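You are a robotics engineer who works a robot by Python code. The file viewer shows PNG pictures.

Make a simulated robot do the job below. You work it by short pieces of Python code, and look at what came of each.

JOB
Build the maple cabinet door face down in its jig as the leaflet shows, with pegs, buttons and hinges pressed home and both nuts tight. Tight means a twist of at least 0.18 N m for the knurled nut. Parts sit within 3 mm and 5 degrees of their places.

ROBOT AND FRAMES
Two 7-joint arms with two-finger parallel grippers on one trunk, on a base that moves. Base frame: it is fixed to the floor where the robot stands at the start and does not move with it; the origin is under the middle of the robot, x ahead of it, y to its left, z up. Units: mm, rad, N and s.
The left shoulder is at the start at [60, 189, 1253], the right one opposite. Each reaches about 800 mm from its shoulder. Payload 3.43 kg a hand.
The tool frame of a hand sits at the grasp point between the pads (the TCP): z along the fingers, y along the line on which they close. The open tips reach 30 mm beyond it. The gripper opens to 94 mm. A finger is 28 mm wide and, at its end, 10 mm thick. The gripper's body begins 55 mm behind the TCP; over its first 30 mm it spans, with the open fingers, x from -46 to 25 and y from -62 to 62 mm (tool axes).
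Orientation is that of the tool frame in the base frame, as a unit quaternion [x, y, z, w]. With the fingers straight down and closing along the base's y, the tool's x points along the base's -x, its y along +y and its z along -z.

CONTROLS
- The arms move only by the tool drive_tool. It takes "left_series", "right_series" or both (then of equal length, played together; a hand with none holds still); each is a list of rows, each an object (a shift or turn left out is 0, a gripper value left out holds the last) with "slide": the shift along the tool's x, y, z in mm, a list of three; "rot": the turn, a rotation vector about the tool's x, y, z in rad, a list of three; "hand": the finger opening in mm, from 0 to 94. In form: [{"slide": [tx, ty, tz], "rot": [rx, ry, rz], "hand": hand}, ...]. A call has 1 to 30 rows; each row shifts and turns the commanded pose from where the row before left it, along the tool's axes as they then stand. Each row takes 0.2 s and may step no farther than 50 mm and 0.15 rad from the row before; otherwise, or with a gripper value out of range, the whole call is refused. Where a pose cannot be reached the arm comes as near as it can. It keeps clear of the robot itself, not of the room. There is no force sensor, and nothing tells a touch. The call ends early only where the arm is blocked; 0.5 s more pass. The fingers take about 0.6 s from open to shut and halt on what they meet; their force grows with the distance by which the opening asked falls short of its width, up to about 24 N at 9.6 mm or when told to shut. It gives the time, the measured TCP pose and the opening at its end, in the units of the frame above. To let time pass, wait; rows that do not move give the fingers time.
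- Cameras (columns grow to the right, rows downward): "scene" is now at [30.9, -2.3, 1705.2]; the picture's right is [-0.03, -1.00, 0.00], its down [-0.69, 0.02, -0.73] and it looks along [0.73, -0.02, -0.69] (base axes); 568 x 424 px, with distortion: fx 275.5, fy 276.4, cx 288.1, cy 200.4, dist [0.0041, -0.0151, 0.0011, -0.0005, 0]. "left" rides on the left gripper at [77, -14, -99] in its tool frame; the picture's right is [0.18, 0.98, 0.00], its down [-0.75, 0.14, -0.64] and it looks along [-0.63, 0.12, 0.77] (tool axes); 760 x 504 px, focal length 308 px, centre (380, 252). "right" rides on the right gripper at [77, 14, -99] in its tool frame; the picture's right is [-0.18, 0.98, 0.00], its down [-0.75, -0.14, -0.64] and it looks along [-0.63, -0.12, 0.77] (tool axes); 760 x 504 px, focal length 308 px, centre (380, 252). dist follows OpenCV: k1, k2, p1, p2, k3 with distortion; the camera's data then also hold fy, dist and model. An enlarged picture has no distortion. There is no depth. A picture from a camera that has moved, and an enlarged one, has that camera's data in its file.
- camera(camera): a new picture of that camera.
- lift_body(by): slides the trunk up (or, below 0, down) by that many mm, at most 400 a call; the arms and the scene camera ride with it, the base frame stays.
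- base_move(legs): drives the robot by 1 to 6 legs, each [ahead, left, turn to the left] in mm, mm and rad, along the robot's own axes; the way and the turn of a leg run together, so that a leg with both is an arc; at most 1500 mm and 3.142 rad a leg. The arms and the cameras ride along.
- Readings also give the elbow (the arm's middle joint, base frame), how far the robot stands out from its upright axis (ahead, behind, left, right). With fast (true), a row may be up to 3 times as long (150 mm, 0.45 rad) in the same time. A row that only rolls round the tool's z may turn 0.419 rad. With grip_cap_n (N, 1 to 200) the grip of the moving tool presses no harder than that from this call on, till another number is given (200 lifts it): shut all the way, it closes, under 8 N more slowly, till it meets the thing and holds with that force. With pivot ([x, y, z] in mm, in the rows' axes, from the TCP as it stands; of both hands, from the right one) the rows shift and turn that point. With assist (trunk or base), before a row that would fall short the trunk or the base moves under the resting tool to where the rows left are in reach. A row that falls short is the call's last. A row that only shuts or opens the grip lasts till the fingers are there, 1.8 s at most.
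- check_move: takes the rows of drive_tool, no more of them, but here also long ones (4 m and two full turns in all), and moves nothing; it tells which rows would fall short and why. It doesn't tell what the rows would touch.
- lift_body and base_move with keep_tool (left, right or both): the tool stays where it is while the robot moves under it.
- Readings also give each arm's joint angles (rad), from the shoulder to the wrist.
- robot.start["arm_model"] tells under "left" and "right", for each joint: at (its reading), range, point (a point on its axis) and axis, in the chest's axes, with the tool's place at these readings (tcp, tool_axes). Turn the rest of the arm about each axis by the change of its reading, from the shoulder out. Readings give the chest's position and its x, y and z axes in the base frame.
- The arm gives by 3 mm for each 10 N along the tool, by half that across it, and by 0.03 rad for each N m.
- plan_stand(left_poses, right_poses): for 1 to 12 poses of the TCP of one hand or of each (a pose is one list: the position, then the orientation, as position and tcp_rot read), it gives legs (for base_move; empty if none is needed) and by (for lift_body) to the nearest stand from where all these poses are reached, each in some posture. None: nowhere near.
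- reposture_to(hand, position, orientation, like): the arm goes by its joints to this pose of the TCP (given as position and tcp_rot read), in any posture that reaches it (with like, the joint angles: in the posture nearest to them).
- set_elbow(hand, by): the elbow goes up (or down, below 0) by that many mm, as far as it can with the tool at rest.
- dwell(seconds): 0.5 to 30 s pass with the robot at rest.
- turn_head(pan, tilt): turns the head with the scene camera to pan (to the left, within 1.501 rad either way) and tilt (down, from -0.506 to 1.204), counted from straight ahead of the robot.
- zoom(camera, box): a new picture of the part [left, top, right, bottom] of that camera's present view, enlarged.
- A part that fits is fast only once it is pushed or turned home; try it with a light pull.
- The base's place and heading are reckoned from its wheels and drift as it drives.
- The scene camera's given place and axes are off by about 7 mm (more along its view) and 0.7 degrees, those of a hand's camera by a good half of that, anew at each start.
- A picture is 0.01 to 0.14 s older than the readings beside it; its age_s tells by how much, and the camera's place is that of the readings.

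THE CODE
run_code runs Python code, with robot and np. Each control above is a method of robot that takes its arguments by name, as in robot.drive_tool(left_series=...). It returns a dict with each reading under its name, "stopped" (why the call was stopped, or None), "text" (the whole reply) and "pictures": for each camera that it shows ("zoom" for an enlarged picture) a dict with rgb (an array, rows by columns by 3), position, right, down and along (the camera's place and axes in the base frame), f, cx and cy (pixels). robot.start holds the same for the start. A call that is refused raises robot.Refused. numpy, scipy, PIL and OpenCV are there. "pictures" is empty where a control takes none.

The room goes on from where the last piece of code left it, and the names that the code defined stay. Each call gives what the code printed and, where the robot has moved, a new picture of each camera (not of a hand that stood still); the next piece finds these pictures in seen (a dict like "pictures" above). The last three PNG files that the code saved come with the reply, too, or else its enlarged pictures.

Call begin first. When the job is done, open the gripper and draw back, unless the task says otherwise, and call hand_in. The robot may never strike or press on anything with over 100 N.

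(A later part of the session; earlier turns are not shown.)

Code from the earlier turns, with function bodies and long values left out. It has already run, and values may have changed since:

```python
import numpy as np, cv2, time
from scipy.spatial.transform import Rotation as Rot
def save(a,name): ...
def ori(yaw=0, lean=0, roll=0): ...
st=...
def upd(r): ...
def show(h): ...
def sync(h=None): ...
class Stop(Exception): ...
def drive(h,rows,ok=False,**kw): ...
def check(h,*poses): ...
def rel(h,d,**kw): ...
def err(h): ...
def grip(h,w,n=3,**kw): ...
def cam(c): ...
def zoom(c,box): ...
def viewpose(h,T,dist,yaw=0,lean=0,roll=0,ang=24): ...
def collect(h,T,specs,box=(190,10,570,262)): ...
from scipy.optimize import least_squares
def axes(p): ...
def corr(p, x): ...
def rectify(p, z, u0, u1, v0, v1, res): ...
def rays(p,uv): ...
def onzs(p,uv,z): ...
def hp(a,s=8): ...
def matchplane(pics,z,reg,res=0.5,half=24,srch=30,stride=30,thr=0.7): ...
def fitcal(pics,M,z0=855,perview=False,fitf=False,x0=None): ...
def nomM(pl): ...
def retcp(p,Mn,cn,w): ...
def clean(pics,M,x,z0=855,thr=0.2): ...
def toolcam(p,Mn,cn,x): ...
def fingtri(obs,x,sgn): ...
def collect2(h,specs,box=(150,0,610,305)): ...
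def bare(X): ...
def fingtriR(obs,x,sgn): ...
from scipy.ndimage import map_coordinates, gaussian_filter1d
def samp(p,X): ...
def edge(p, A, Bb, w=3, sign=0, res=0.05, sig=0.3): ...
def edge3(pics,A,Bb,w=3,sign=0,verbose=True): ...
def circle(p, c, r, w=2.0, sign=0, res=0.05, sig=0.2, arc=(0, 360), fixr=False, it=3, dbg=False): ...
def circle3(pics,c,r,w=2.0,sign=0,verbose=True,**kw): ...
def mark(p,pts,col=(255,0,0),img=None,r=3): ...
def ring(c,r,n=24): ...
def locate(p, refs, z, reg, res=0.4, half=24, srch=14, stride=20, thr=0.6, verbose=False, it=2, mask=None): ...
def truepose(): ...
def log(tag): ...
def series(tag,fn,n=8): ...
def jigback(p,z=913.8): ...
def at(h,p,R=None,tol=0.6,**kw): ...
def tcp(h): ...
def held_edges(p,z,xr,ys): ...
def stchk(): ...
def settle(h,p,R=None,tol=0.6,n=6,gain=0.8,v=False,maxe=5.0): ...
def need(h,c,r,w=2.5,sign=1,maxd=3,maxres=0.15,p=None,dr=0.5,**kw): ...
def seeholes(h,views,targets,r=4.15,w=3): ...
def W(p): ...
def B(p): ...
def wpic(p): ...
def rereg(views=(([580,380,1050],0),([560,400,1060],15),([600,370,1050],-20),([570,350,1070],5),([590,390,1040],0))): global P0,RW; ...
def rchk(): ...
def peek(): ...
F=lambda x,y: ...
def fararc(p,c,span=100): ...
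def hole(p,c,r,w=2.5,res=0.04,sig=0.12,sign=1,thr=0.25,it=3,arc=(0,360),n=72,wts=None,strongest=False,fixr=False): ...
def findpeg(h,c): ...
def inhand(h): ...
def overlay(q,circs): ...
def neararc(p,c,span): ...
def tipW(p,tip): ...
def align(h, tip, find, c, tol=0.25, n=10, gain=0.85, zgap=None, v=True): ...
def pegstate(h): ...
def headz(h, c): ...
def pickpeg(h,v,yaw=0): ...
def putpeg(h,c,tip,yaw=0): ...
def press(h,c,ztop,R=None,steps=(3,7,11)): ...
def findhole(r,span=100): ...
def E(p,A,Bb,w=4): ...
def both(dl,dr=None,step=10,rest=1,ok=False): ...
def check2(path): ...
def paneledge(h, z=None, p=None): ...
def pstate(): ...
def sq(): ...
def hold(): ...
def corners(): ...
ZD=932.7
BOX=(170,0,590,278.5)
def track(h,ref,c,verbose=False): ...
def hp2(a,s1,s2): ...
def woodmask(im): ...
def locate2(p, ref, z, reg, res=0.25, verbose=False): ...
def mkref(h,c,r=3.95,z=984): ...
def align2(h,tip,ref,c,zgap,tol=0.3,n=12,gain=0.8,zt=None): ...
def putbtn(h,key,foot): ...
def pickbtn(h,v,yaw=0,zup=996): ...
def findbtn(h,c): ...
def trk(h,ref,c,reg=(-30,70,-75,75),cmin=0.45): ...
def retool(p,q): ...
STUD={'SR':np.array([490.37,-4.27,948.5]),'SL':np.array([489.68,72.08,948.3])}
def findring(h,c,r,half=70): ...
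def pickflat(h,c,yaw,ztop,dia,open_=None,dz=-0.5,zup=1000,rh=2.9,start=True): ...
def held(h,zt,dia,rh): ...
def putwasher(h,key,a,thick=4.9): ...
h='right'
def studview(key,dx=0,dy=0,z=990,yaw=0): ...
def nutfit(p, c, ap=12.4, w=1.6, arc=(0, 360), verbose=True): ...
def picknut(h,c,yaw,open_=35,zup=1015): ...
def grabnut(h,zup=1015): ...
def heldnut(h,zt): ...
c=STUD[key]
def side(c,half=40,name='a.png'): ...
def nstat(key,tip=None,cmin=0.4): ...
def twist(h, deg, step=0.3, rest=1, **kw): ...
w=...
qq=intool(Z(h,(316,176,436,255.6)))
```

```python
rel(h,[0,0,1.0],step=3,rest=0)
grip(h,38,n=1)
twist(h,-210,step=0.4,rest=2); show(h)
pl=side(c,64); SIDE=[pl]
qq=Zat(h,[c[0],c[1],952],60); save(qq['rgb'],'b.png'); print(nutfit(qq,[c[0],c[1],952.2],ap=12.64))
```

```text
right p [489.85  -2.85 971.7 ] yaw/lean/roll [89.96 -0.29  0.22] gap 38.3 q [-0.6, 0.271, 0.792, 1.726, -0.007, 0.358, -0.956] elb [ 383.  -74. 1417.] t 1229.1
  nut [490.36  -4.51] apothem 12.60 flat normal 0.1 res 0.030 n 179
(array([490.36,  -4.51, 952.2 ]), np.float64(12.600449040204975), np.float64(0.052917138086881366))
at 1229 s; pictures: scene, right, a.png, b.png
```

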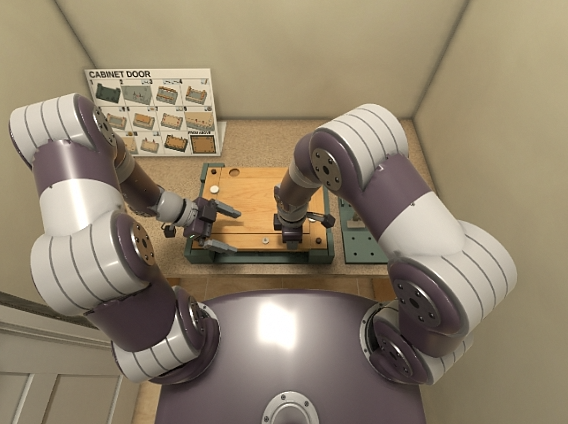

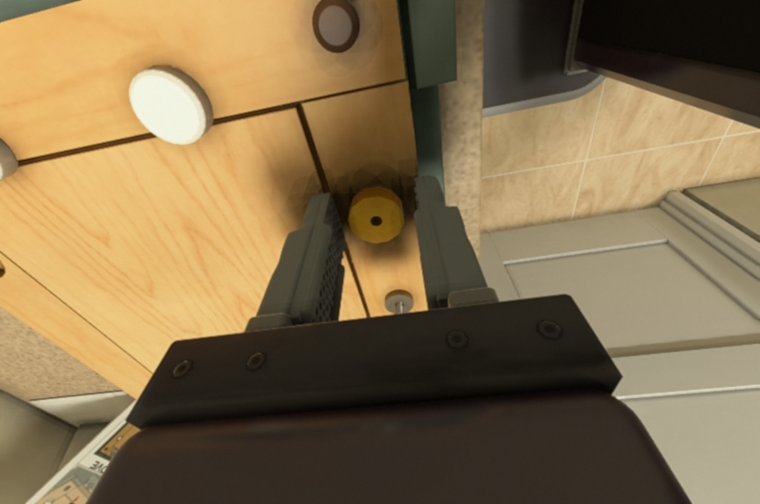

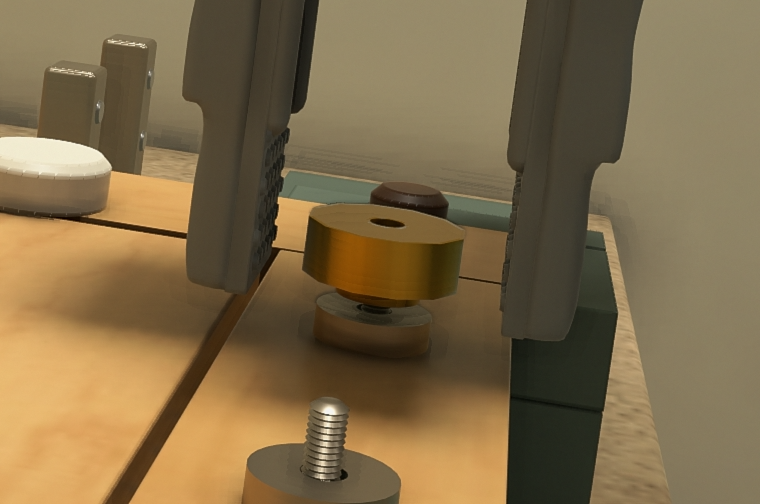

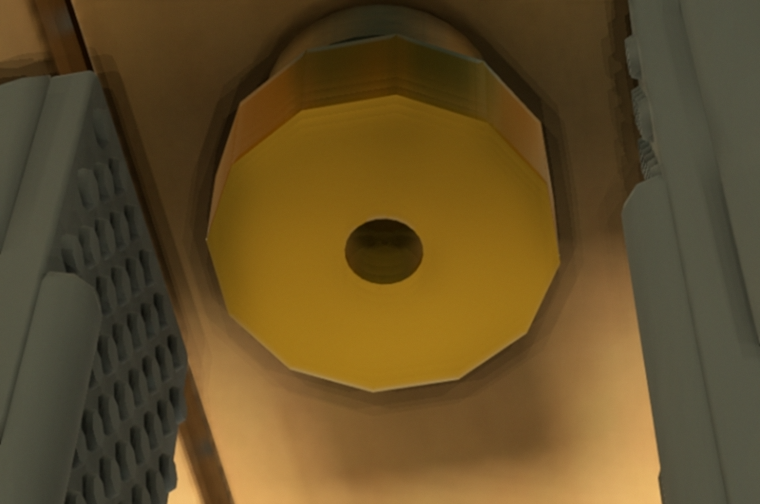

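```python
def yawlag(h):
    Rm=C(h)['tcp'][1]; return -np.degrees(Rot.from_matrix(st.cmd[h][1].T@Rm).as_rotvec()[2])
def sideh(c,ztop0,name='a.png'):
    pl=Zat('left',c,64); 
    # washer's top rim of the other stud is not used: heights relative to the door come from this washer's near lower rim
    e=hole(pl,[c[0],c[1],ztop0],2.83,w=2.0,sign=1,thr=0.15,strongest=True)
    save(np.ascontiguousarray(pl['rgb'][::-1,::-1]),name); return pl,e
twist(h,-90,step=0.4,rest=0); rel(h,[0.2,-0.4,-1.5],step=3,rest=0)
grip(h,0,n=1,grip_cap_n=14); print('gap',st.last['right_finger_gap'],'lag',yawlag(h),tcp(h),st.cmd[h][0])
rel(h,[0,0,-1.5],step=3,rest=0)
for k in range(5):
    twist(h,60,step=0.2,rest=1); L=yawlag(h); print(k,'lag %.2f gap %.1f'%(L,st.last['right_finger_gap']),tcp(h)-st.cmd[h][0])
    if L>0.7: break
show(h); pl=side(c,64)
```

```text
gap 24.7 lag -0.350800556102579 [490.18  -4.54 970.74] [490.57  -3.62 968.83]
0 lag 0.13 gap 24.6 [-1.1  -0.86  2.98]
1 lag -0.00 gap 24.6 [-1.1  -0.32  3.33]
2 lag 0.21 gap 24.6 [-1.44  0.08  3.29]
3 lag 0.21 gap 24.6 [-0.15 -0.91  2.86]
4 lag 0.12 gap 24.6 [-1.02 -0.65  2.85]
right p [489.24  -3.89 969.8 ] yaw/lean/roll [-119.9     0.1    -0.24] gap 24.6 q [-0.592, 0.286, 0.749, 1.758, 0.009, 0.353, 2.681] elb [ 386.  -75. 1419.] t 1240.5
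at 1241 s; pictures: scene, right, a.png
```

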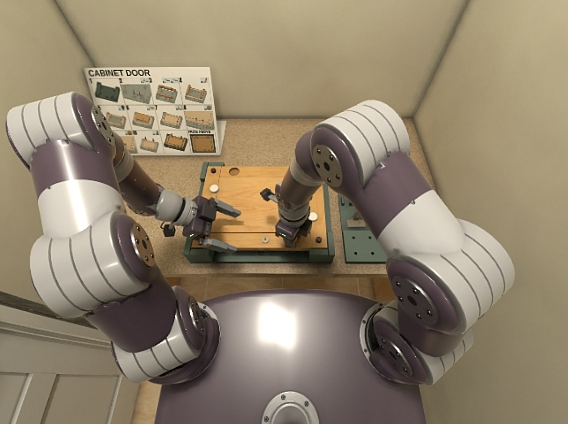

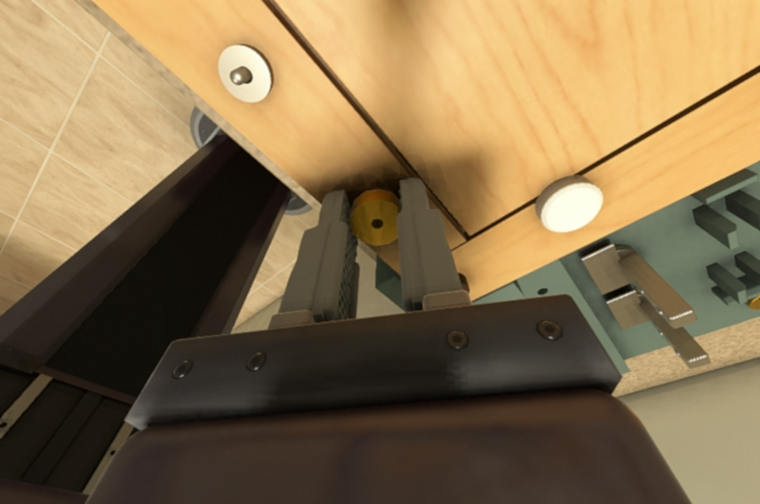

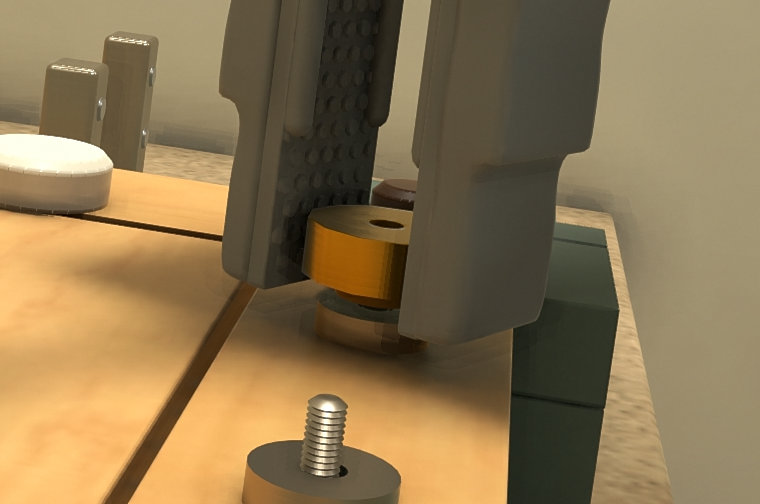

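```python
def relpose(p0,p1,c,reg=(-25,110,-70,90)):
    q=locate2(withtcp(p1,*p0['tcp']),p0,ZD,(c[0]+reg[0],c[0]+reg[1],c[1]+reg[2],c[1]+reg[3]),res=0.3)
    return q['tcp'][0]-p0['tcp'][0],np.degrees(Rot.from_matrix(q['tcp'][1]@p0['tcp'][1].T).as_rotvec()),q['cc']
def release(h,c,w=38):
    p0=Z(h,BOX); grip(h,w,n=2); p1=Z(h,BOX); d,r,cc=relpose(p0,p1,c)
    print('  spring-back: shift',d,'rot',r.round(3),'cc %.2f'%cc,'=> %.2f N m'%(-np.radians(r[2])/0.03)); return d,r
def centre(h,ztool=19.0):
    q=intool(Z(h,(306,166,446,258.8))); cn,ap,ph=nutfit(q,[0,0,ztool],ap=12.62,w=2.5); return cn,ap,ph
d,r=release(h,c)
twist(h,-300,step=0.4,rest=1); print(tcp(h),st.cmd[h][0]); cn,ap,ph=centre(h,19.0)
pl=side(c,64)
```

```text
spring-back: shift [ 0.28  0.33 -2.82] rot [-0.08  0.04 -0.18] cc 0.99 => 0.10 N m
[490.19  -4.78 968.79] [490.57  -3.62 967.33]
  nut [-1.31 -0.63] apothem 12.91 flat normal 0.4 res 0.090 n 177
at 1245 s; pictures: scene, right, a.png
```

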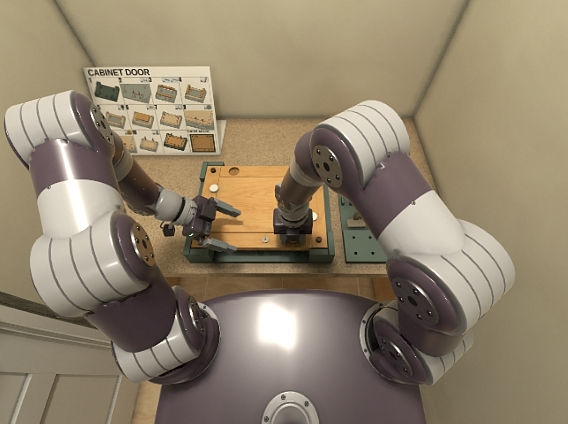

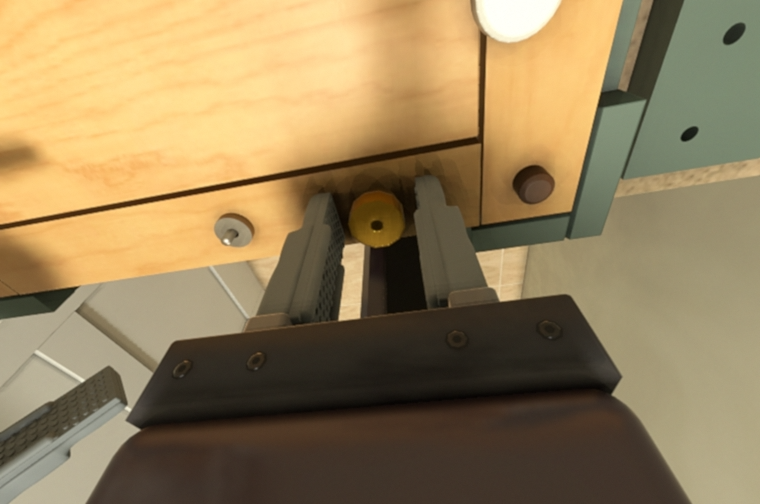

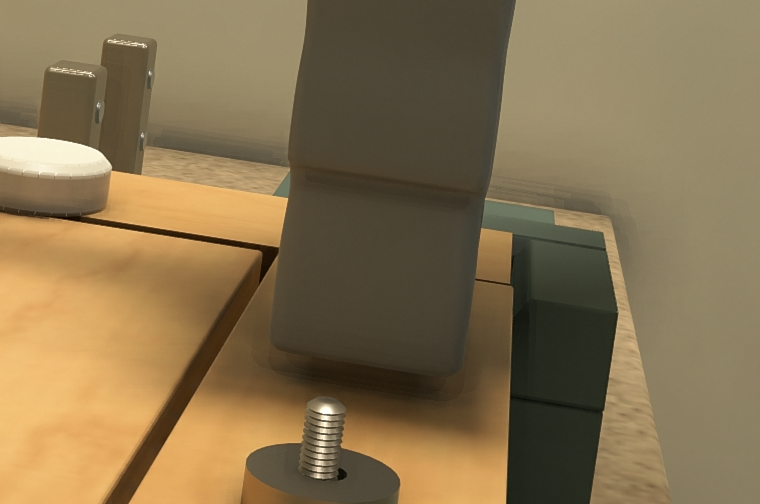

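```python
def stroke(h,c,cap=14,n=5,deg=60,feed=0.13,lim=0.75):
    grip(h,0,n=1,grip_cap_n=cap); print(' gap',st.last['right_finger_gap'],'lag %.2f'%yawlag(h),tcp(h)-st.cmd[h][0]); done=0
    for k in range(n):
        twist(h,deg,step=0.2,rest=1); done+=deg; L=yawlag(h); print('  ',done,'lag %.2f gap %.1f'%(L,st.last['right_finger_gap']),tcp(h)-st.cmd[h][0])
        if L>lim: break
    return done,L
done,L=stroke(h,c)
pl=side(c,64,'a.png')
if L<0.75:
    release(h,c); twist(h,-done,step=0.4,rest=1); rel(h,[0,0,-0.6],rest=1); centre(h,16.6)
    done,L=stroke(h,c); pl=side(c,64,'b.png')
```

```text
gap 24.4 lag 0.11 [-0.27 -0.96  1.43]
   60 lag 0.20 gap 24.3 [-0.62 -0.13  0.97]
   120 lag -0.10 gap 24.3 [-1.36 -0.31  0.7 ]
   180 lag -0.12 gap 24.3 [-0.76 -0.65  0.86]
   240 lag -0.25 gap 24.3 [-0.35 -1.02  0.79]
   300 lag -0.04 gap 24.3 [-0.21 -0.56  0.83]
  spring-back: shift [0.07 0.79 0.24] rot [ 0.01  0.   -0.21] cc 0.99 => 0.12 N m
  nut [-0.83  0.02] apothem 12.72 flat normal -0.1 res 0.068 n 172
 gap 25.0 lag -0.13 [-0.5   0.2  -0.05]
   60 lag -0.04 gap 25.0 [-1.58  0.07 -0.26]
   120 lag -0.07 gap 25.0 [-1.02 -0.19  0.93]
   180 lag -0.11 gap 25.0 [-0.31  0.49  0.35]
   240 lag -0.09 gap 25.0 [-0.72  0.13  0.39]
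   300 lag -0.05 gap 25.0 [-0.18  0.04 -0.17]
at 1268 s; pictures: scene, right, a.png, b.png
```

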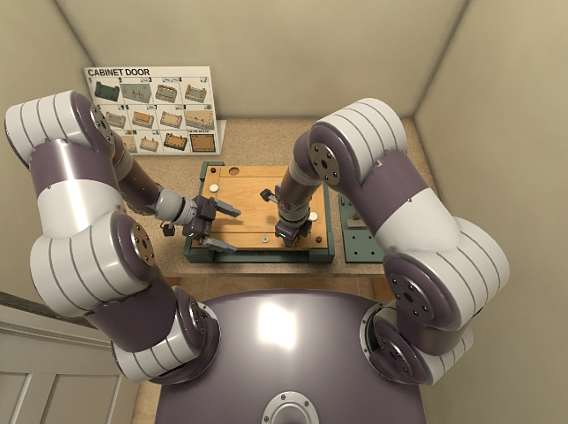

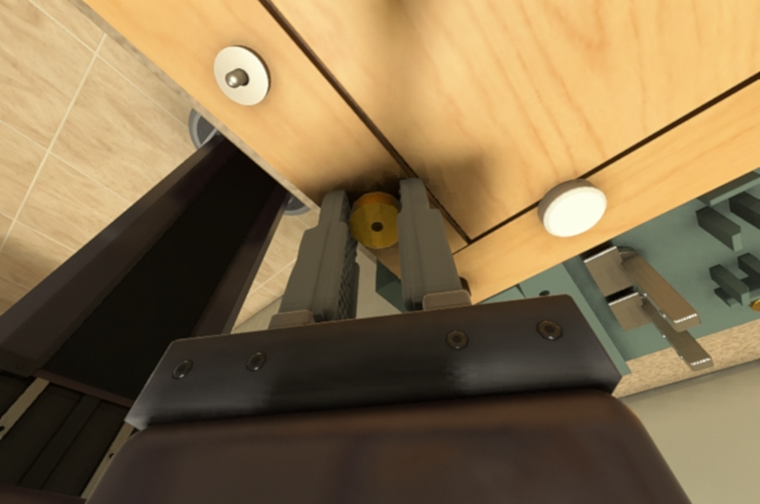

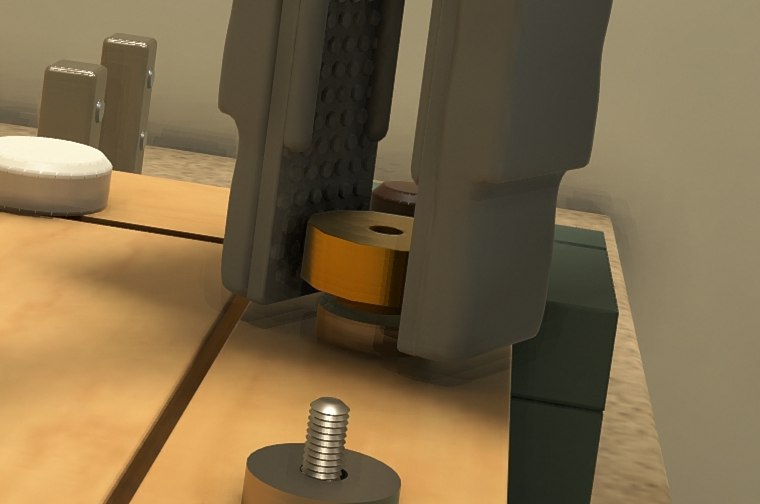

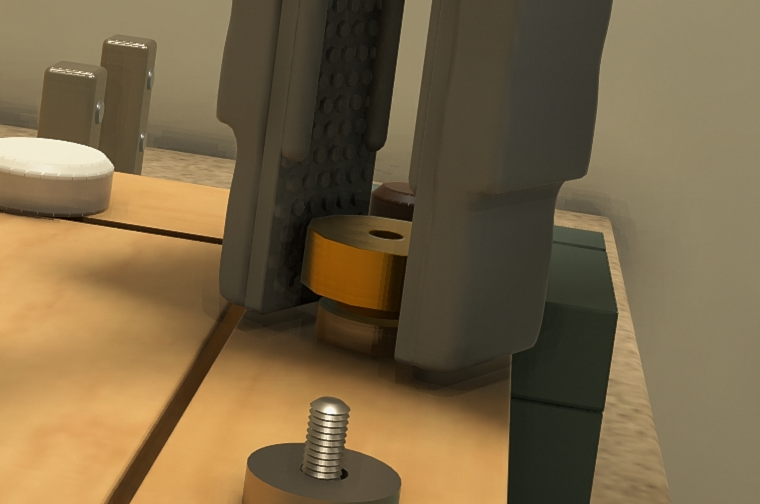

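```python
release(h,c); twist(h,-done,step=0.4,rest=1); centre(h,16.6)
done,L=stroke(h,c,n=10,deg=30,lim=0.5); pl=side(c,64,'a.png')
qq=intool(Z(h,(316,180,436,259.6))); save(qq['rgb'],'b.png'); show(h)
```

```text
spring-back: shift [ 0.04 -0.16  0.26] rot [-0.06  0.03 -0.26] cc 1.00 => 0.15 N m
  nut [ 0.39 -0.08] apothem 12.54 flat normal -0.2 res 0.068 n 175
 gap 24.9 lag 0.14 [-1.58 -0.96  0.66]
   30 lag 0.21 gap 24.9 [-0.81 -1.22  1.03]
   60 lag 0.02 gap 24.9 [-1.42 -0.99  0.4 ]
   90 lag -0.20 gap 24.9 [ 0.09 -1.    0.99]
   120 lag -0.13 gap 24.9 [ 0.09 -1.93  0.79]
   150 lag 0.08 gap 24.9 [-0.23 -1.36  0.34]
   180 lag -0.10 gap 24.9 [-0.76 -1.75  0.23]
   210 lag -0.17 gap 24.9 [-1.25 -1.15  0.85]
   240 lag -0.24 gap 24.9 [-1.77 -0.63  0.19]
   270 lag -0.17 gap 24.9 [-0.87 -1.04  0.27]
   300 lag 0.13 gap 24.9 [-0.6  -0.75  0.81]
right p [488.79  -4.79 967.  ] yaw/lean/roll [-119.9     0.26   -0.22] gap 24.9 q [-0.595, 0.305, 0.689, 1.801, 0.005, 0.351, 2.686] elb [ 389.  -75. 1419.] t 1282.2
at 1282 s; pictures: scene, a.png, b.png
```

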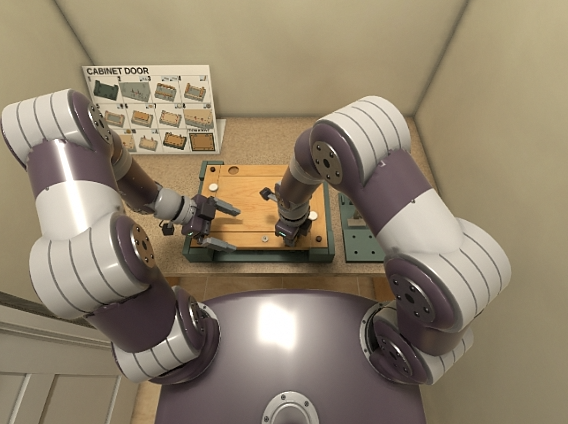

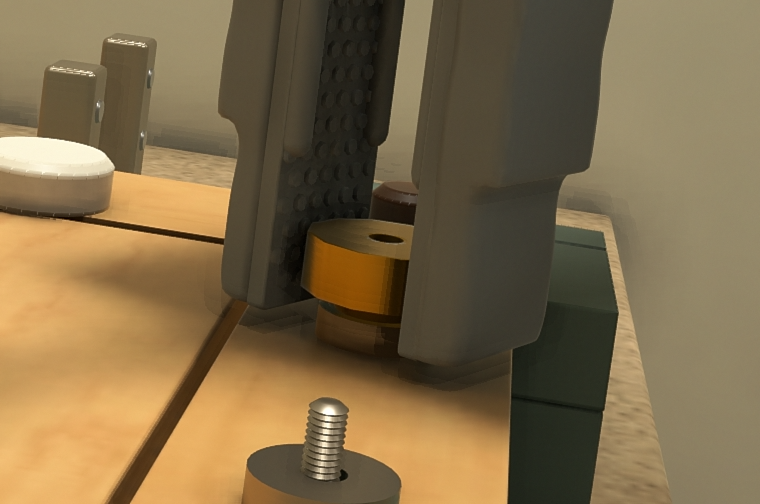

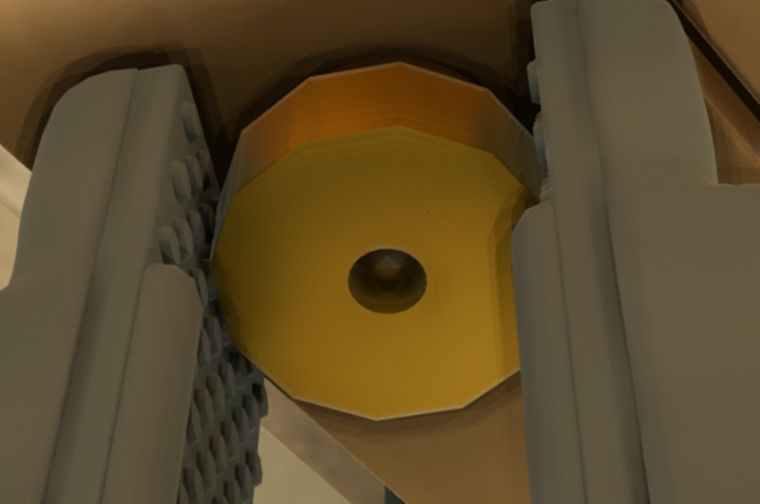

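```python
release(h,c); twist(h,-done,step=0.4,rest=1); rel(h,[-0.2,-0.6,0],rest=1); centre(h,17.2)
done,L=stroke(h,c,n=10,deg=30,lim=0.5); pl=side(c,64,'a.png')
qq=intool(Z(h,(316,180,436,259.6))); save(qq['rgb'],'b.png'); show(h)
```

```text
spring-back: shift [-0.18  0.84  0.27] rot [-0.01 -0.18 -0.09] cc 0.99 => 0.05 N m
  nut [ 0.47 -0.15] apothem 12.48 flat normal -0.4 res 0.050 n 174
 gap 24.6 lag -0.06 [-0.36  0.24  0.99]
   30 lag 0.01 gap 24.6 [-0.97  0.37  0.68]
   60 lag 0.12 gap 24.6 [-1.12  0.29  0.51]
   90 lag 0.06 gap 24.6 [-0.4   0.34  0.89]
   120 lag 0.02 gap 24.7 [-0.69  0.85  0.21]
   150 lag 0.11 gap 24.6 [-0.67  0.61  0.78]
   180 lag 0.38 gap 24.7 [-0.5   0.52  1.  ]
   210 lag 0.28 gap 24.7 [-0.81  0.76  0.58]
   240 lag 0.21 gap 24.6 [-0.74  1.08  0.24]
   270 lag -0.06 gap 24.6 [-0.82  0.25  0.97]
   300 lag -0.25 gap 24.6 [-0.66 -0.21  0.56]
right p [489.27  -4.66 967.5 ] yaw/lean/roll [-120.22    0.16    0.01] gap 24.6 q [-0.597, 0.316, 0.667, 1.822, -0.014, 0.339, 2.716] elb [ 388.  -74. 1415.] t 1298.1
at 1298 s; pictures: scene, a.png, b.png
```

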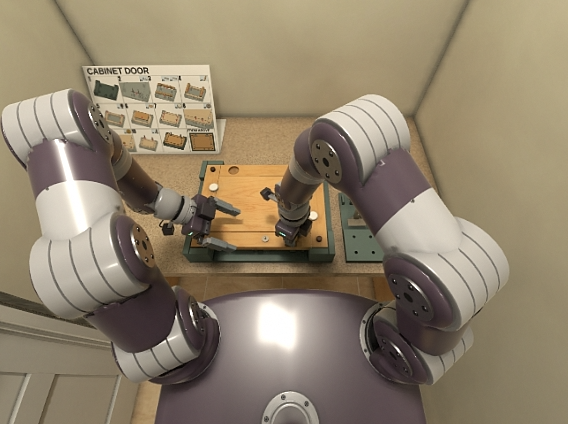

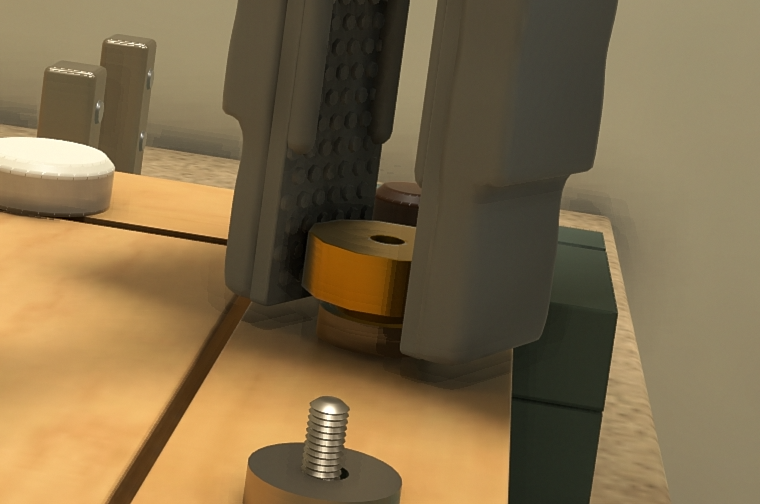

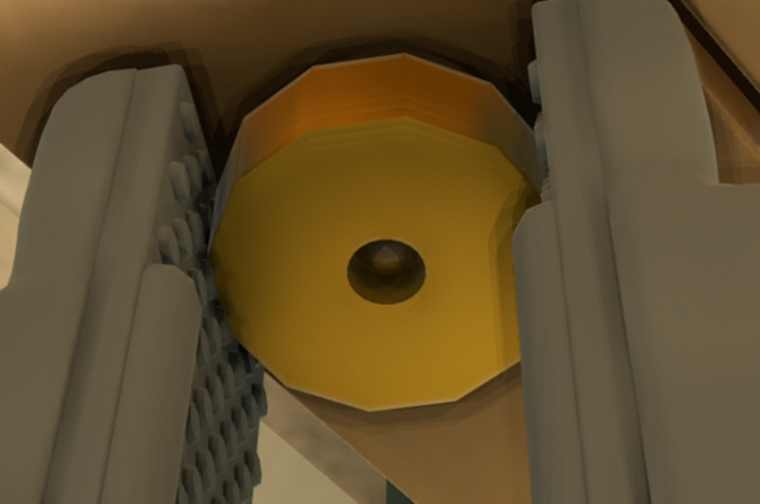

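```python
def nutphase(h,zt=17.5):
    q=intool(Z(h,(306,166,446,258.8)))
    # silhouette of the near lower edge and the far upper edge both give the flats' direction
    a=hole(q,[0,0,zt],2.83,w=2.5,sign=0,thr=0.15,strongest=True,fixr=True); c0=a[0]
    an=np.radians(np.arange(125,235,1.0)); D=np.stack([np.cos(an),np.sin(an),0*an],1); res=0.04; s=np.arange(11,14.5,res)
    v,ok=samp(q,c0+D[:,None,:]*s[None,:,None]); g=np.linalg.norm(gaussian_filter1d(v,3,axis=1,order=1,mode='nearest'),axis=2); r=s[g.argmax(1)]
    def f(x):
        ph=(an-x[1]+np.pi/12)%(np.pi/6)-np.pi/12
        return r*np.cos(ph)-x[0]-x[2]*np.sin(an)-x[3]*(1+np.cos(an))
    best=min((least_squares(f,[12.6,p0,0,0],loss='cauchy',f_scale=0.05) for p0 in np.radians([0,5,10,15,20,25])),key=lambda s:s.cost)
    st.qq=q; return (np.degrees(best.x[1])+15)%30-15,np.median(np.abs(best.fun))
print(nutphase(h))
release(h,c); print(nutphase(h)); twist(h,-120,step=0.4,rest=1); print(nutphase(h)); centre(h,17.5)
grip(h,0,n=1,grip_cap_n=14); print('closed',nutphase(h),st.last['right_finger_gap'])
for k in range(5):
    twist(h,8,rest=2); print(8*(k+1),'lag %.2f'%yawlag(h),'phase %.1f res %.3f'%nutphase(h),'gap',st.last['right_finger_gap'])
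save(st.qq['rgb'],'b.png')
```

```text
(np.float64(1.7371684493367212), np.float64(0.014370782068254618))
  spring-back: shift [0.93 0.86 0.3 ] rot [-0.02  0.02  0.48] cc 0.99 => -0.28 N m
(np.float64(2.248030016241991), np.float64(0.011370361305998295))
(np.float64(2.1773238051907526), np.float64(0.025212390451792164))
  nut [ 0.7  -0.42] apothem 12.54 flat normal 2.2 res 0.051 n 178
closed (np.float64(1.864957375310496), np.float64(0.02653311085135237)) 24.8
8 lag 0.34 phase -5.3 res 0.030 gap 25.0
16 lag -0.16 phase -13.3 res 0.019 gap 25.1
24 lag 0.07 phase 9.1 res 0.018 gap 25.0
32 lag 0.01 phase 1.1 res 0.018 gap 24.9
40 lag 0.24 phase -6.3 res 0.019 gap 25.0
at 1305 s; pictures: scene, right, b.png
```

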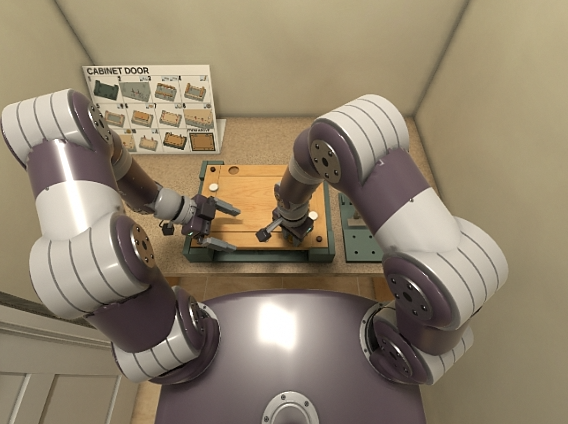

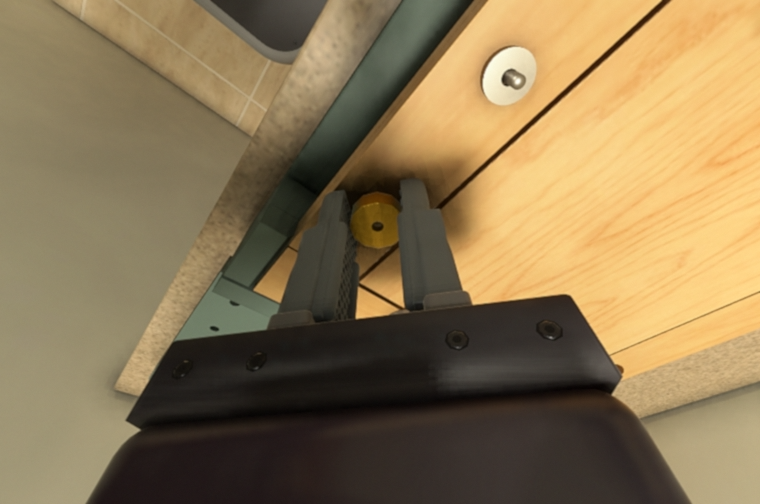

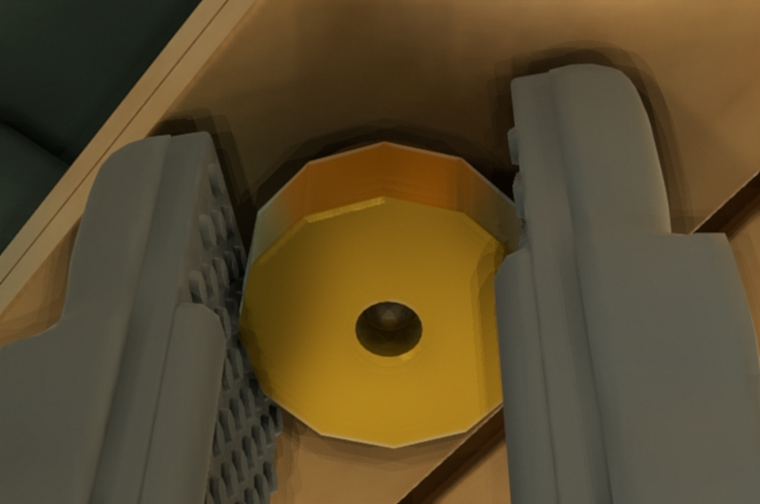

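```python
def yawm(h):
    R=C(h)['tcp'][1]; return np.degrees(np.arctan2(-R[1,0],-R[0,0]))
def nutangle(h):  # clockwise angle of the flats in the room, modulo 30
    ph,_=nutphase(h); return ph-yawm(h),ph
def tighten(h,cap,steps=(5,5,10,10,10)):
    grip(h,38,n=1); a0,ph=nutangle(h)
    twist(h,ph-60,step=0.3,rest=1); a0,ph=nutangle(h); print('cap',cap,'start angle %.1f phase %.1f'%(a0%30,ph))
    grip(h,0,n=1,grip_cap_n=cap); last=a0; tot=0
    for s in steps:
        twist(h,s,rest=1); a,ph=nutangle(h); d=(a-last+15)%30-15; tot+=d; last=a
        print('  +%d: nut turned %.1f (total %.1f) phase %.1f lag %.2f gap %.1f'%(s,d,tot,ph,yawlag(h),st.last['right_finger_gap']))
    return tot
tighten(h,19); show(h)
```

```text
cap 19 start angle 3.8 phase 0.3
  +5: nut turned 1.9 (total 1.9) phase -2.6 lag 0.34 gap 24.6
  +5: nut turned 4.8 (total 6.6) phase -2.8 lag 0.42 gap 24.6
  +10: nut turned 8.9 (total 15.5) phase -3.8 lag 0.56 gap 24.6
  +10: nut turned 2.0 (total 17.5) phase -12.1 lag 0.24 gap 24.6
  +10: nut turned 0.7 (total 18.1) phase 8.4 lag 0.04 gap 24.9
right p [489.65  -4.48 967.  ] yaw/lean/roll [-13.53  -0.26  -0.44] gap 24.9 q [-0.595, 0.323, 0.66, 1.822, 0.0, 0.344, 0.84] elb [ 388.  -74. 1416.] t 1311.2
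at 1311 s; pictures: scene, right, 2663_zoom.png, 2667_zoom.png, 2671_zoom.png
```

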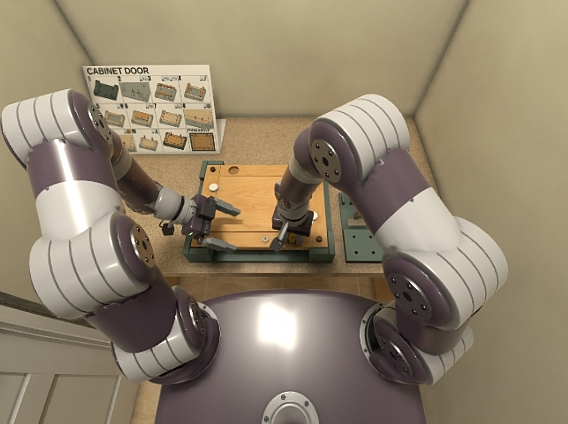

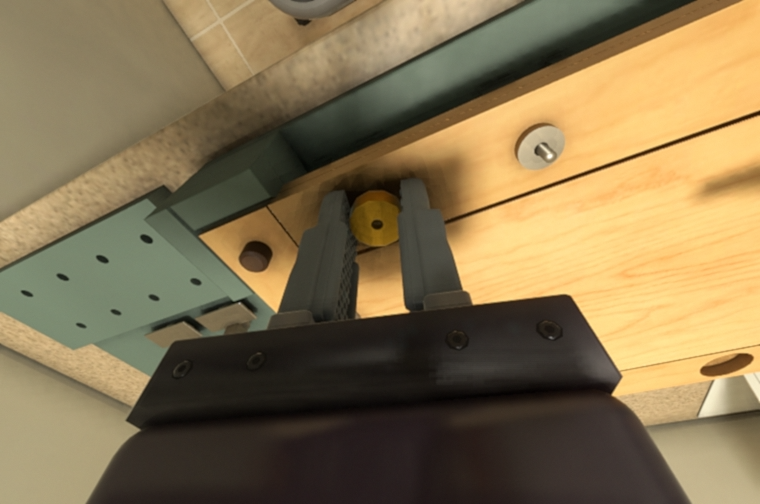

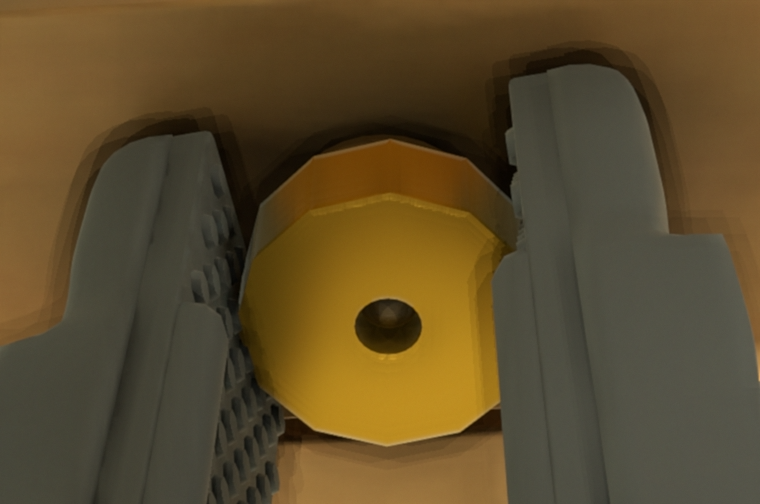

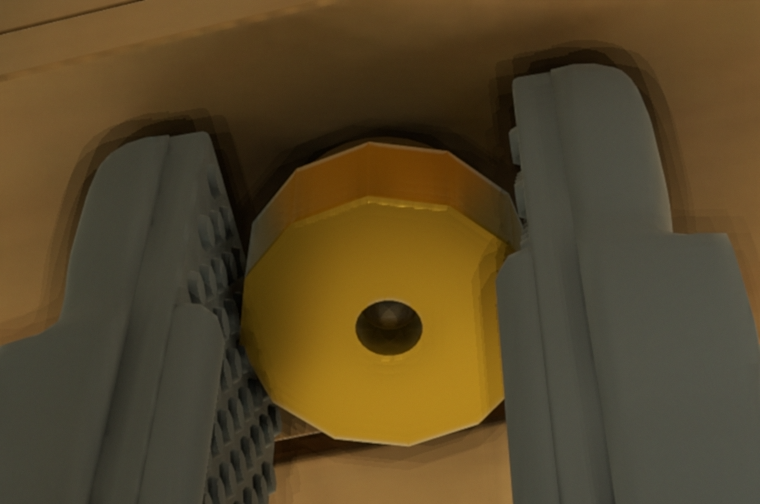

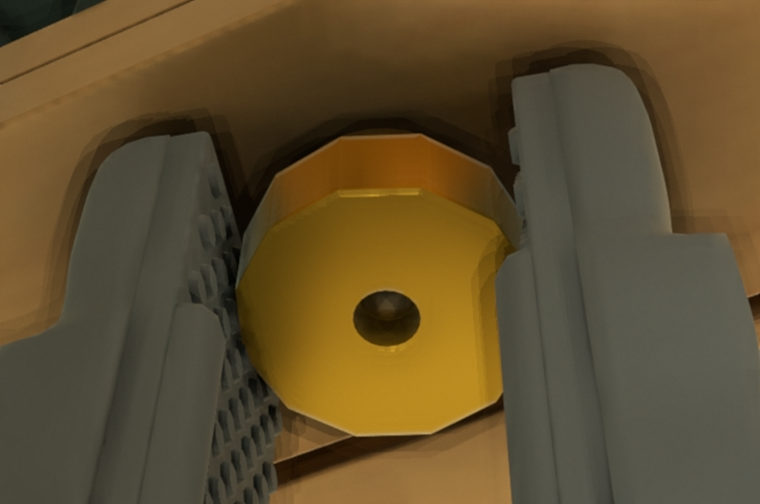

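```python
tighten(h,200,steps=(5,5,5,5,5,5,5)); show(h); pl=side(c,64,'a.png')
```

```text
cap 200 start angle 21.5 phase -0.1
  +5: nut turned 2.1 (total 2.1) phase -3.1 lag 0.07 gap 24.3
  +5: nut turned 4.4 (total 6.5) phase -3.4 lag 0.35 gap 24.3
  +5: nut turned 5.1 (total 11.6) phase -3.4 lag 0.27 gap 24.3
  +5: nut turned 4.6 (total 16.2) phase -3.7 lag 0.41 gap 24.3
  +5: nut turned 4.5 (total 20.7) phase -4.1 lag 0.48 gap 24.3
  +5: nut turned 1.2 (total 21.9) phase -7.7 lag 0.65 gap 24.9
  +5: nut turned 0.8 (total 22.7) phase -12.5 lag 0.10 gap 25.0
right p [489.5   -4.32 967.8 ] yaw/lean/roll [ 3.26 -0.23 -0.54] gap 25.0 q [-0.597, 0.323, 0.66, 1.826, -0.01, 0.337, 0.555] elb [ 392.  -70. 1416.] t 1318.2
at 1318 s; pictures: scene, right, a.png
```

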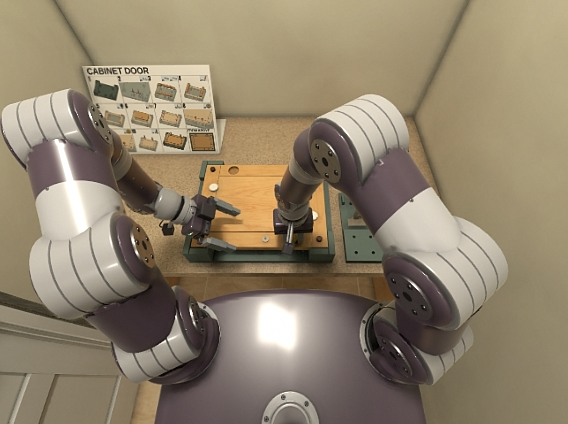

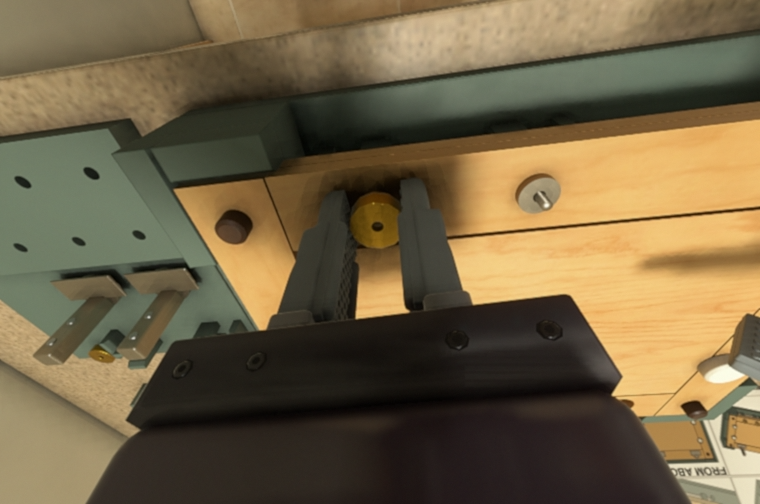

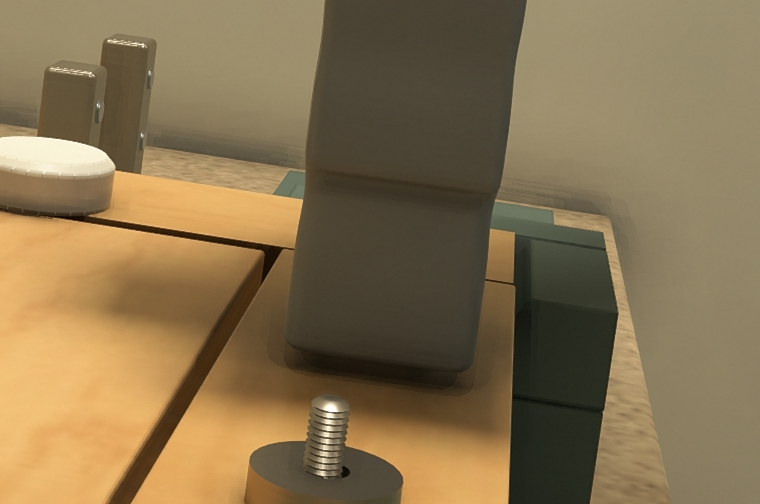

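```python
def gauge(h,c,n=3,deg=4.5):
    out=[]
    grip(h,36,n=1); a0,ph=nutangle(h); twist(h,ph-(30 if ph>0 else 0),step=0.3,rest=1)
    for k in range(n):
        a0,ph=nutangle(h); 
        if abs(ph)>0.3: twist(h,ph,rest=1)
        grip(h,0,n=1,grip_cap_n=200); twist(h,deg,rest=1); a1,ph=nutangle(h); L=yawlag(h)
        d,r=release(h,c,36); a2,ph2=nutangle(h); print('  nut angle %.1f -> %.1f -> %.1f, phase under load %.1f, after %.1f, lag %.2f -> %.2f'%(a0%30,a1%30,a2%30,ph,ph2,L,yawlag(h))); out.append(-np.radians(r[2])/0.03)
        twist(h,-3,rest=1)
    return out
print(gauge(h,c)); save(np.zeros((8,8,3),np.uint8),'a.png')
```

```text
spring-back: shift [-0.39  0.63 -0.52] rot [-0.06  0.07 -0.37] cc 0.99 => 0.22 N m
  nut angle 14.0 -> 14.5 -> 14.8, phase under load -3.5, after -3.4, lag 0.43 -> 0.23
  spring-back: shift [-0.88  0.84  0.22] rot [-0.04  0.04 -0.33] cc 0.99 => 0.19 N m
  nut angle 14.9 -> 15.5 -> 15.8, phase under load -3.2, after -3.1, lag 0.43 -> 0.20
  spring-back: shift [ 0.07 -0.07  0.3 ] rot [-0.12  0.07 -0.67] cc 0.99 => 0.39 N m
  nut angle 15.8 -> 16.4 -> 16.7, phase under load -3.2, after -3.6, lag 0.48 -> -0.10
[np.float64(0.21524979890271423), np.float64(0.1890356694033299), np.float64(0.38817509410952167)]
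at 1329 s; pictures: scene, right, a.png
```

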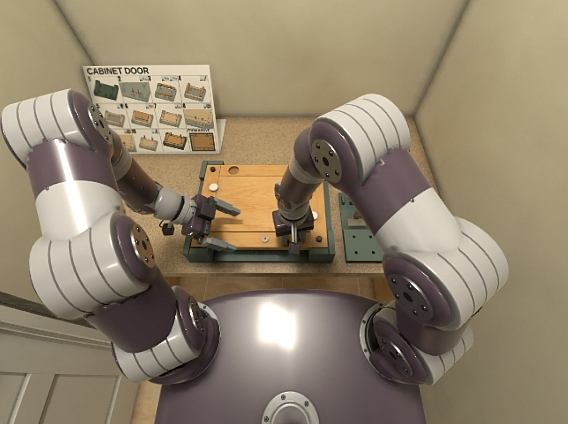

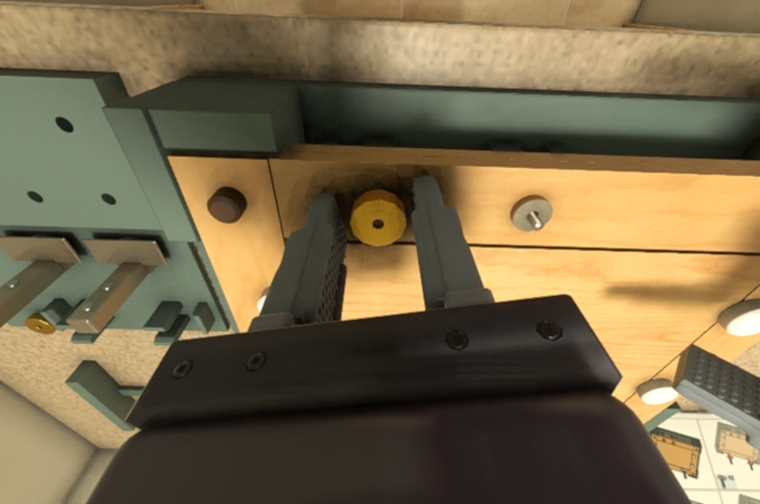

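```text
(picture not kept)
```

```python
def nip(h,n=2,steps=(6,4,4)):
    for j in range(n):
        a0,ph=nutangle(h); 
        y=yawm(h); twist(h,ph+(-30 if y<-10 else 0),step=0.3,rest=1); a0,ph=nutangle(h)
        grip(h,0,n=1,grip_cap_n=200); last=a0; tot=0; s_=''
        for s in steps:
            twist(h,s,rest=1); a,ph=nutangle(h); d=(a-last+15)%30-15; tot+=d; last=a; s_+=' [+%d nut %.1f phase %.1f lag %.2f]'%(s,d,ph,yawlag(h))
            if abs(ph)>8: break
        print(s_,'total %.1f'%tot); release(h,c,36)
nip(h,3); show(h); pl=side(c,64,'a.png')
```

```text
[+6 nut 1.1 phase -4.5 lag 0.22] [+4 nut 0.9 phase -7.1 lag 0.68] [+4 nut 0.9 phase -10.5 lag 0.38] total 2.9
  spring-back: shift [ 0.06 -0.2   0.2 ] rot [-0.03  0.03 -0.2 ] cc 0.99 => 0.12 N m
 [+6 nut 0.6 phase -5.1 lag 0.49] [+4 nut 0.7 phase -8.1 lag 0.80] total 1.3
  spring-back: shift [ 0.09 -0.14  0.29] rot [-0.06  0.03 -0.67] cc 0.99 => 0.39 N m
 [+6 nut 0.8 phase -4.8 lag 0.56] [+4 nut 0.6 phase -8.0 lag 0.72] [+4 nut 0.9 phase -11.3 lag 0.46] total 2.3
  spring-back: shift [-0.19 -0.24 -0.68] rot [ 0.01 -0.11 -0.32] cc 0.99 => 0.18 N m
right p [489.17  -4.62 967.3 ] yaw/lean/roll [-5.24 -0.05 -0.34] gap 35.9 q [-0.593, 0.323, 0.658, 1.827, -0.005, 0.337, 0.698] elb [ 386.  -76. 1419.] t 1340.7
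at 1341 s; pictures: scene, right, a.png
```

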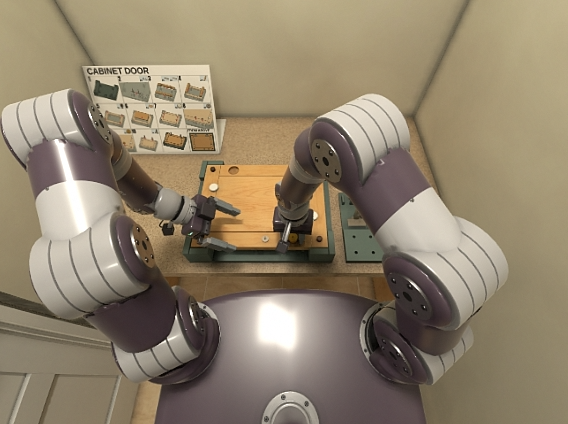

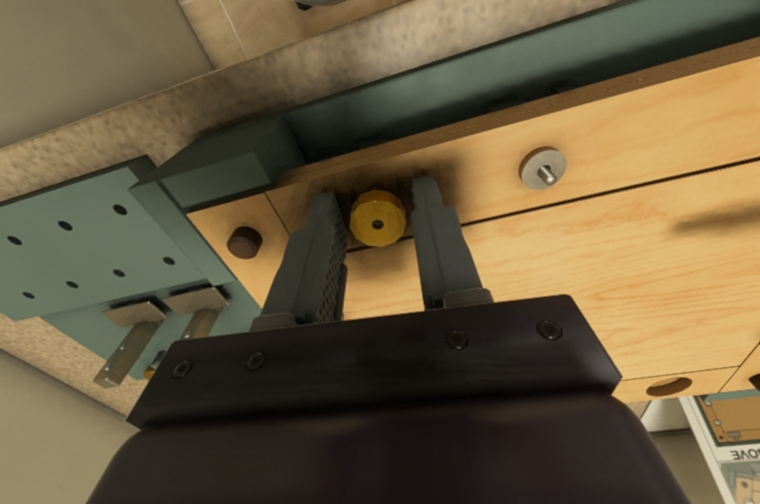

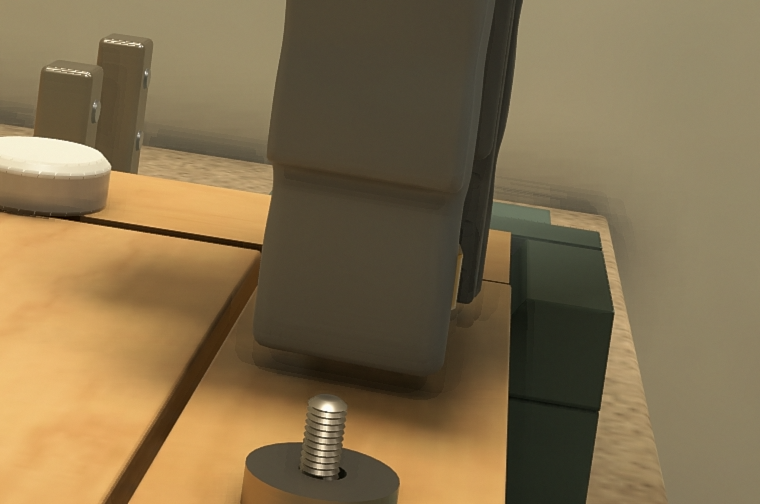

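```python
ANG1=nutangle(h); print(ANG1[0]%30)
rel(h,[0,0,30],step=10,rest=0); sync(h); pl=side(STUD['SR'],64,'b.png')
mv('left',[490,250,1012],ori(-90,45),rest=0)
mv(h,[490,-4,1030],ori(0,0),rest=0)
c2=np.array([674.6,-339.5,880.8])
mv(h,[c2[0],c2[1],1020],ori(0,0),hand=36,rest=0)
at(h,[c2[0],c2[1],c2[2]+66],ori(0,0),step=25,tol=1.2)
p=Zat(h,c2,90); cN,ap,ph=nutfit(p,c2,ap=12.64); save(top(p,880.8,640,710,-380,-290,0.15,10),'a.png'); show(h)
```

```text
23.643732079057045
  nut [ 674.5  -338.77] apothem 12.70 flat normal 9.2 res 0.068 n 180
right p [ 674.8  -340.01  946.1 ] yaw/lean/roll [-0.11  0.11 -0.02] gap 35.9 q [0.333, 0.789, 0.492, 1.164, 0.0, 0.691, -0.325] elb [ 483. -276. 1337.] t 1348.0
at 1348 s; pictures: scene, right, left, b.png, a.png
```

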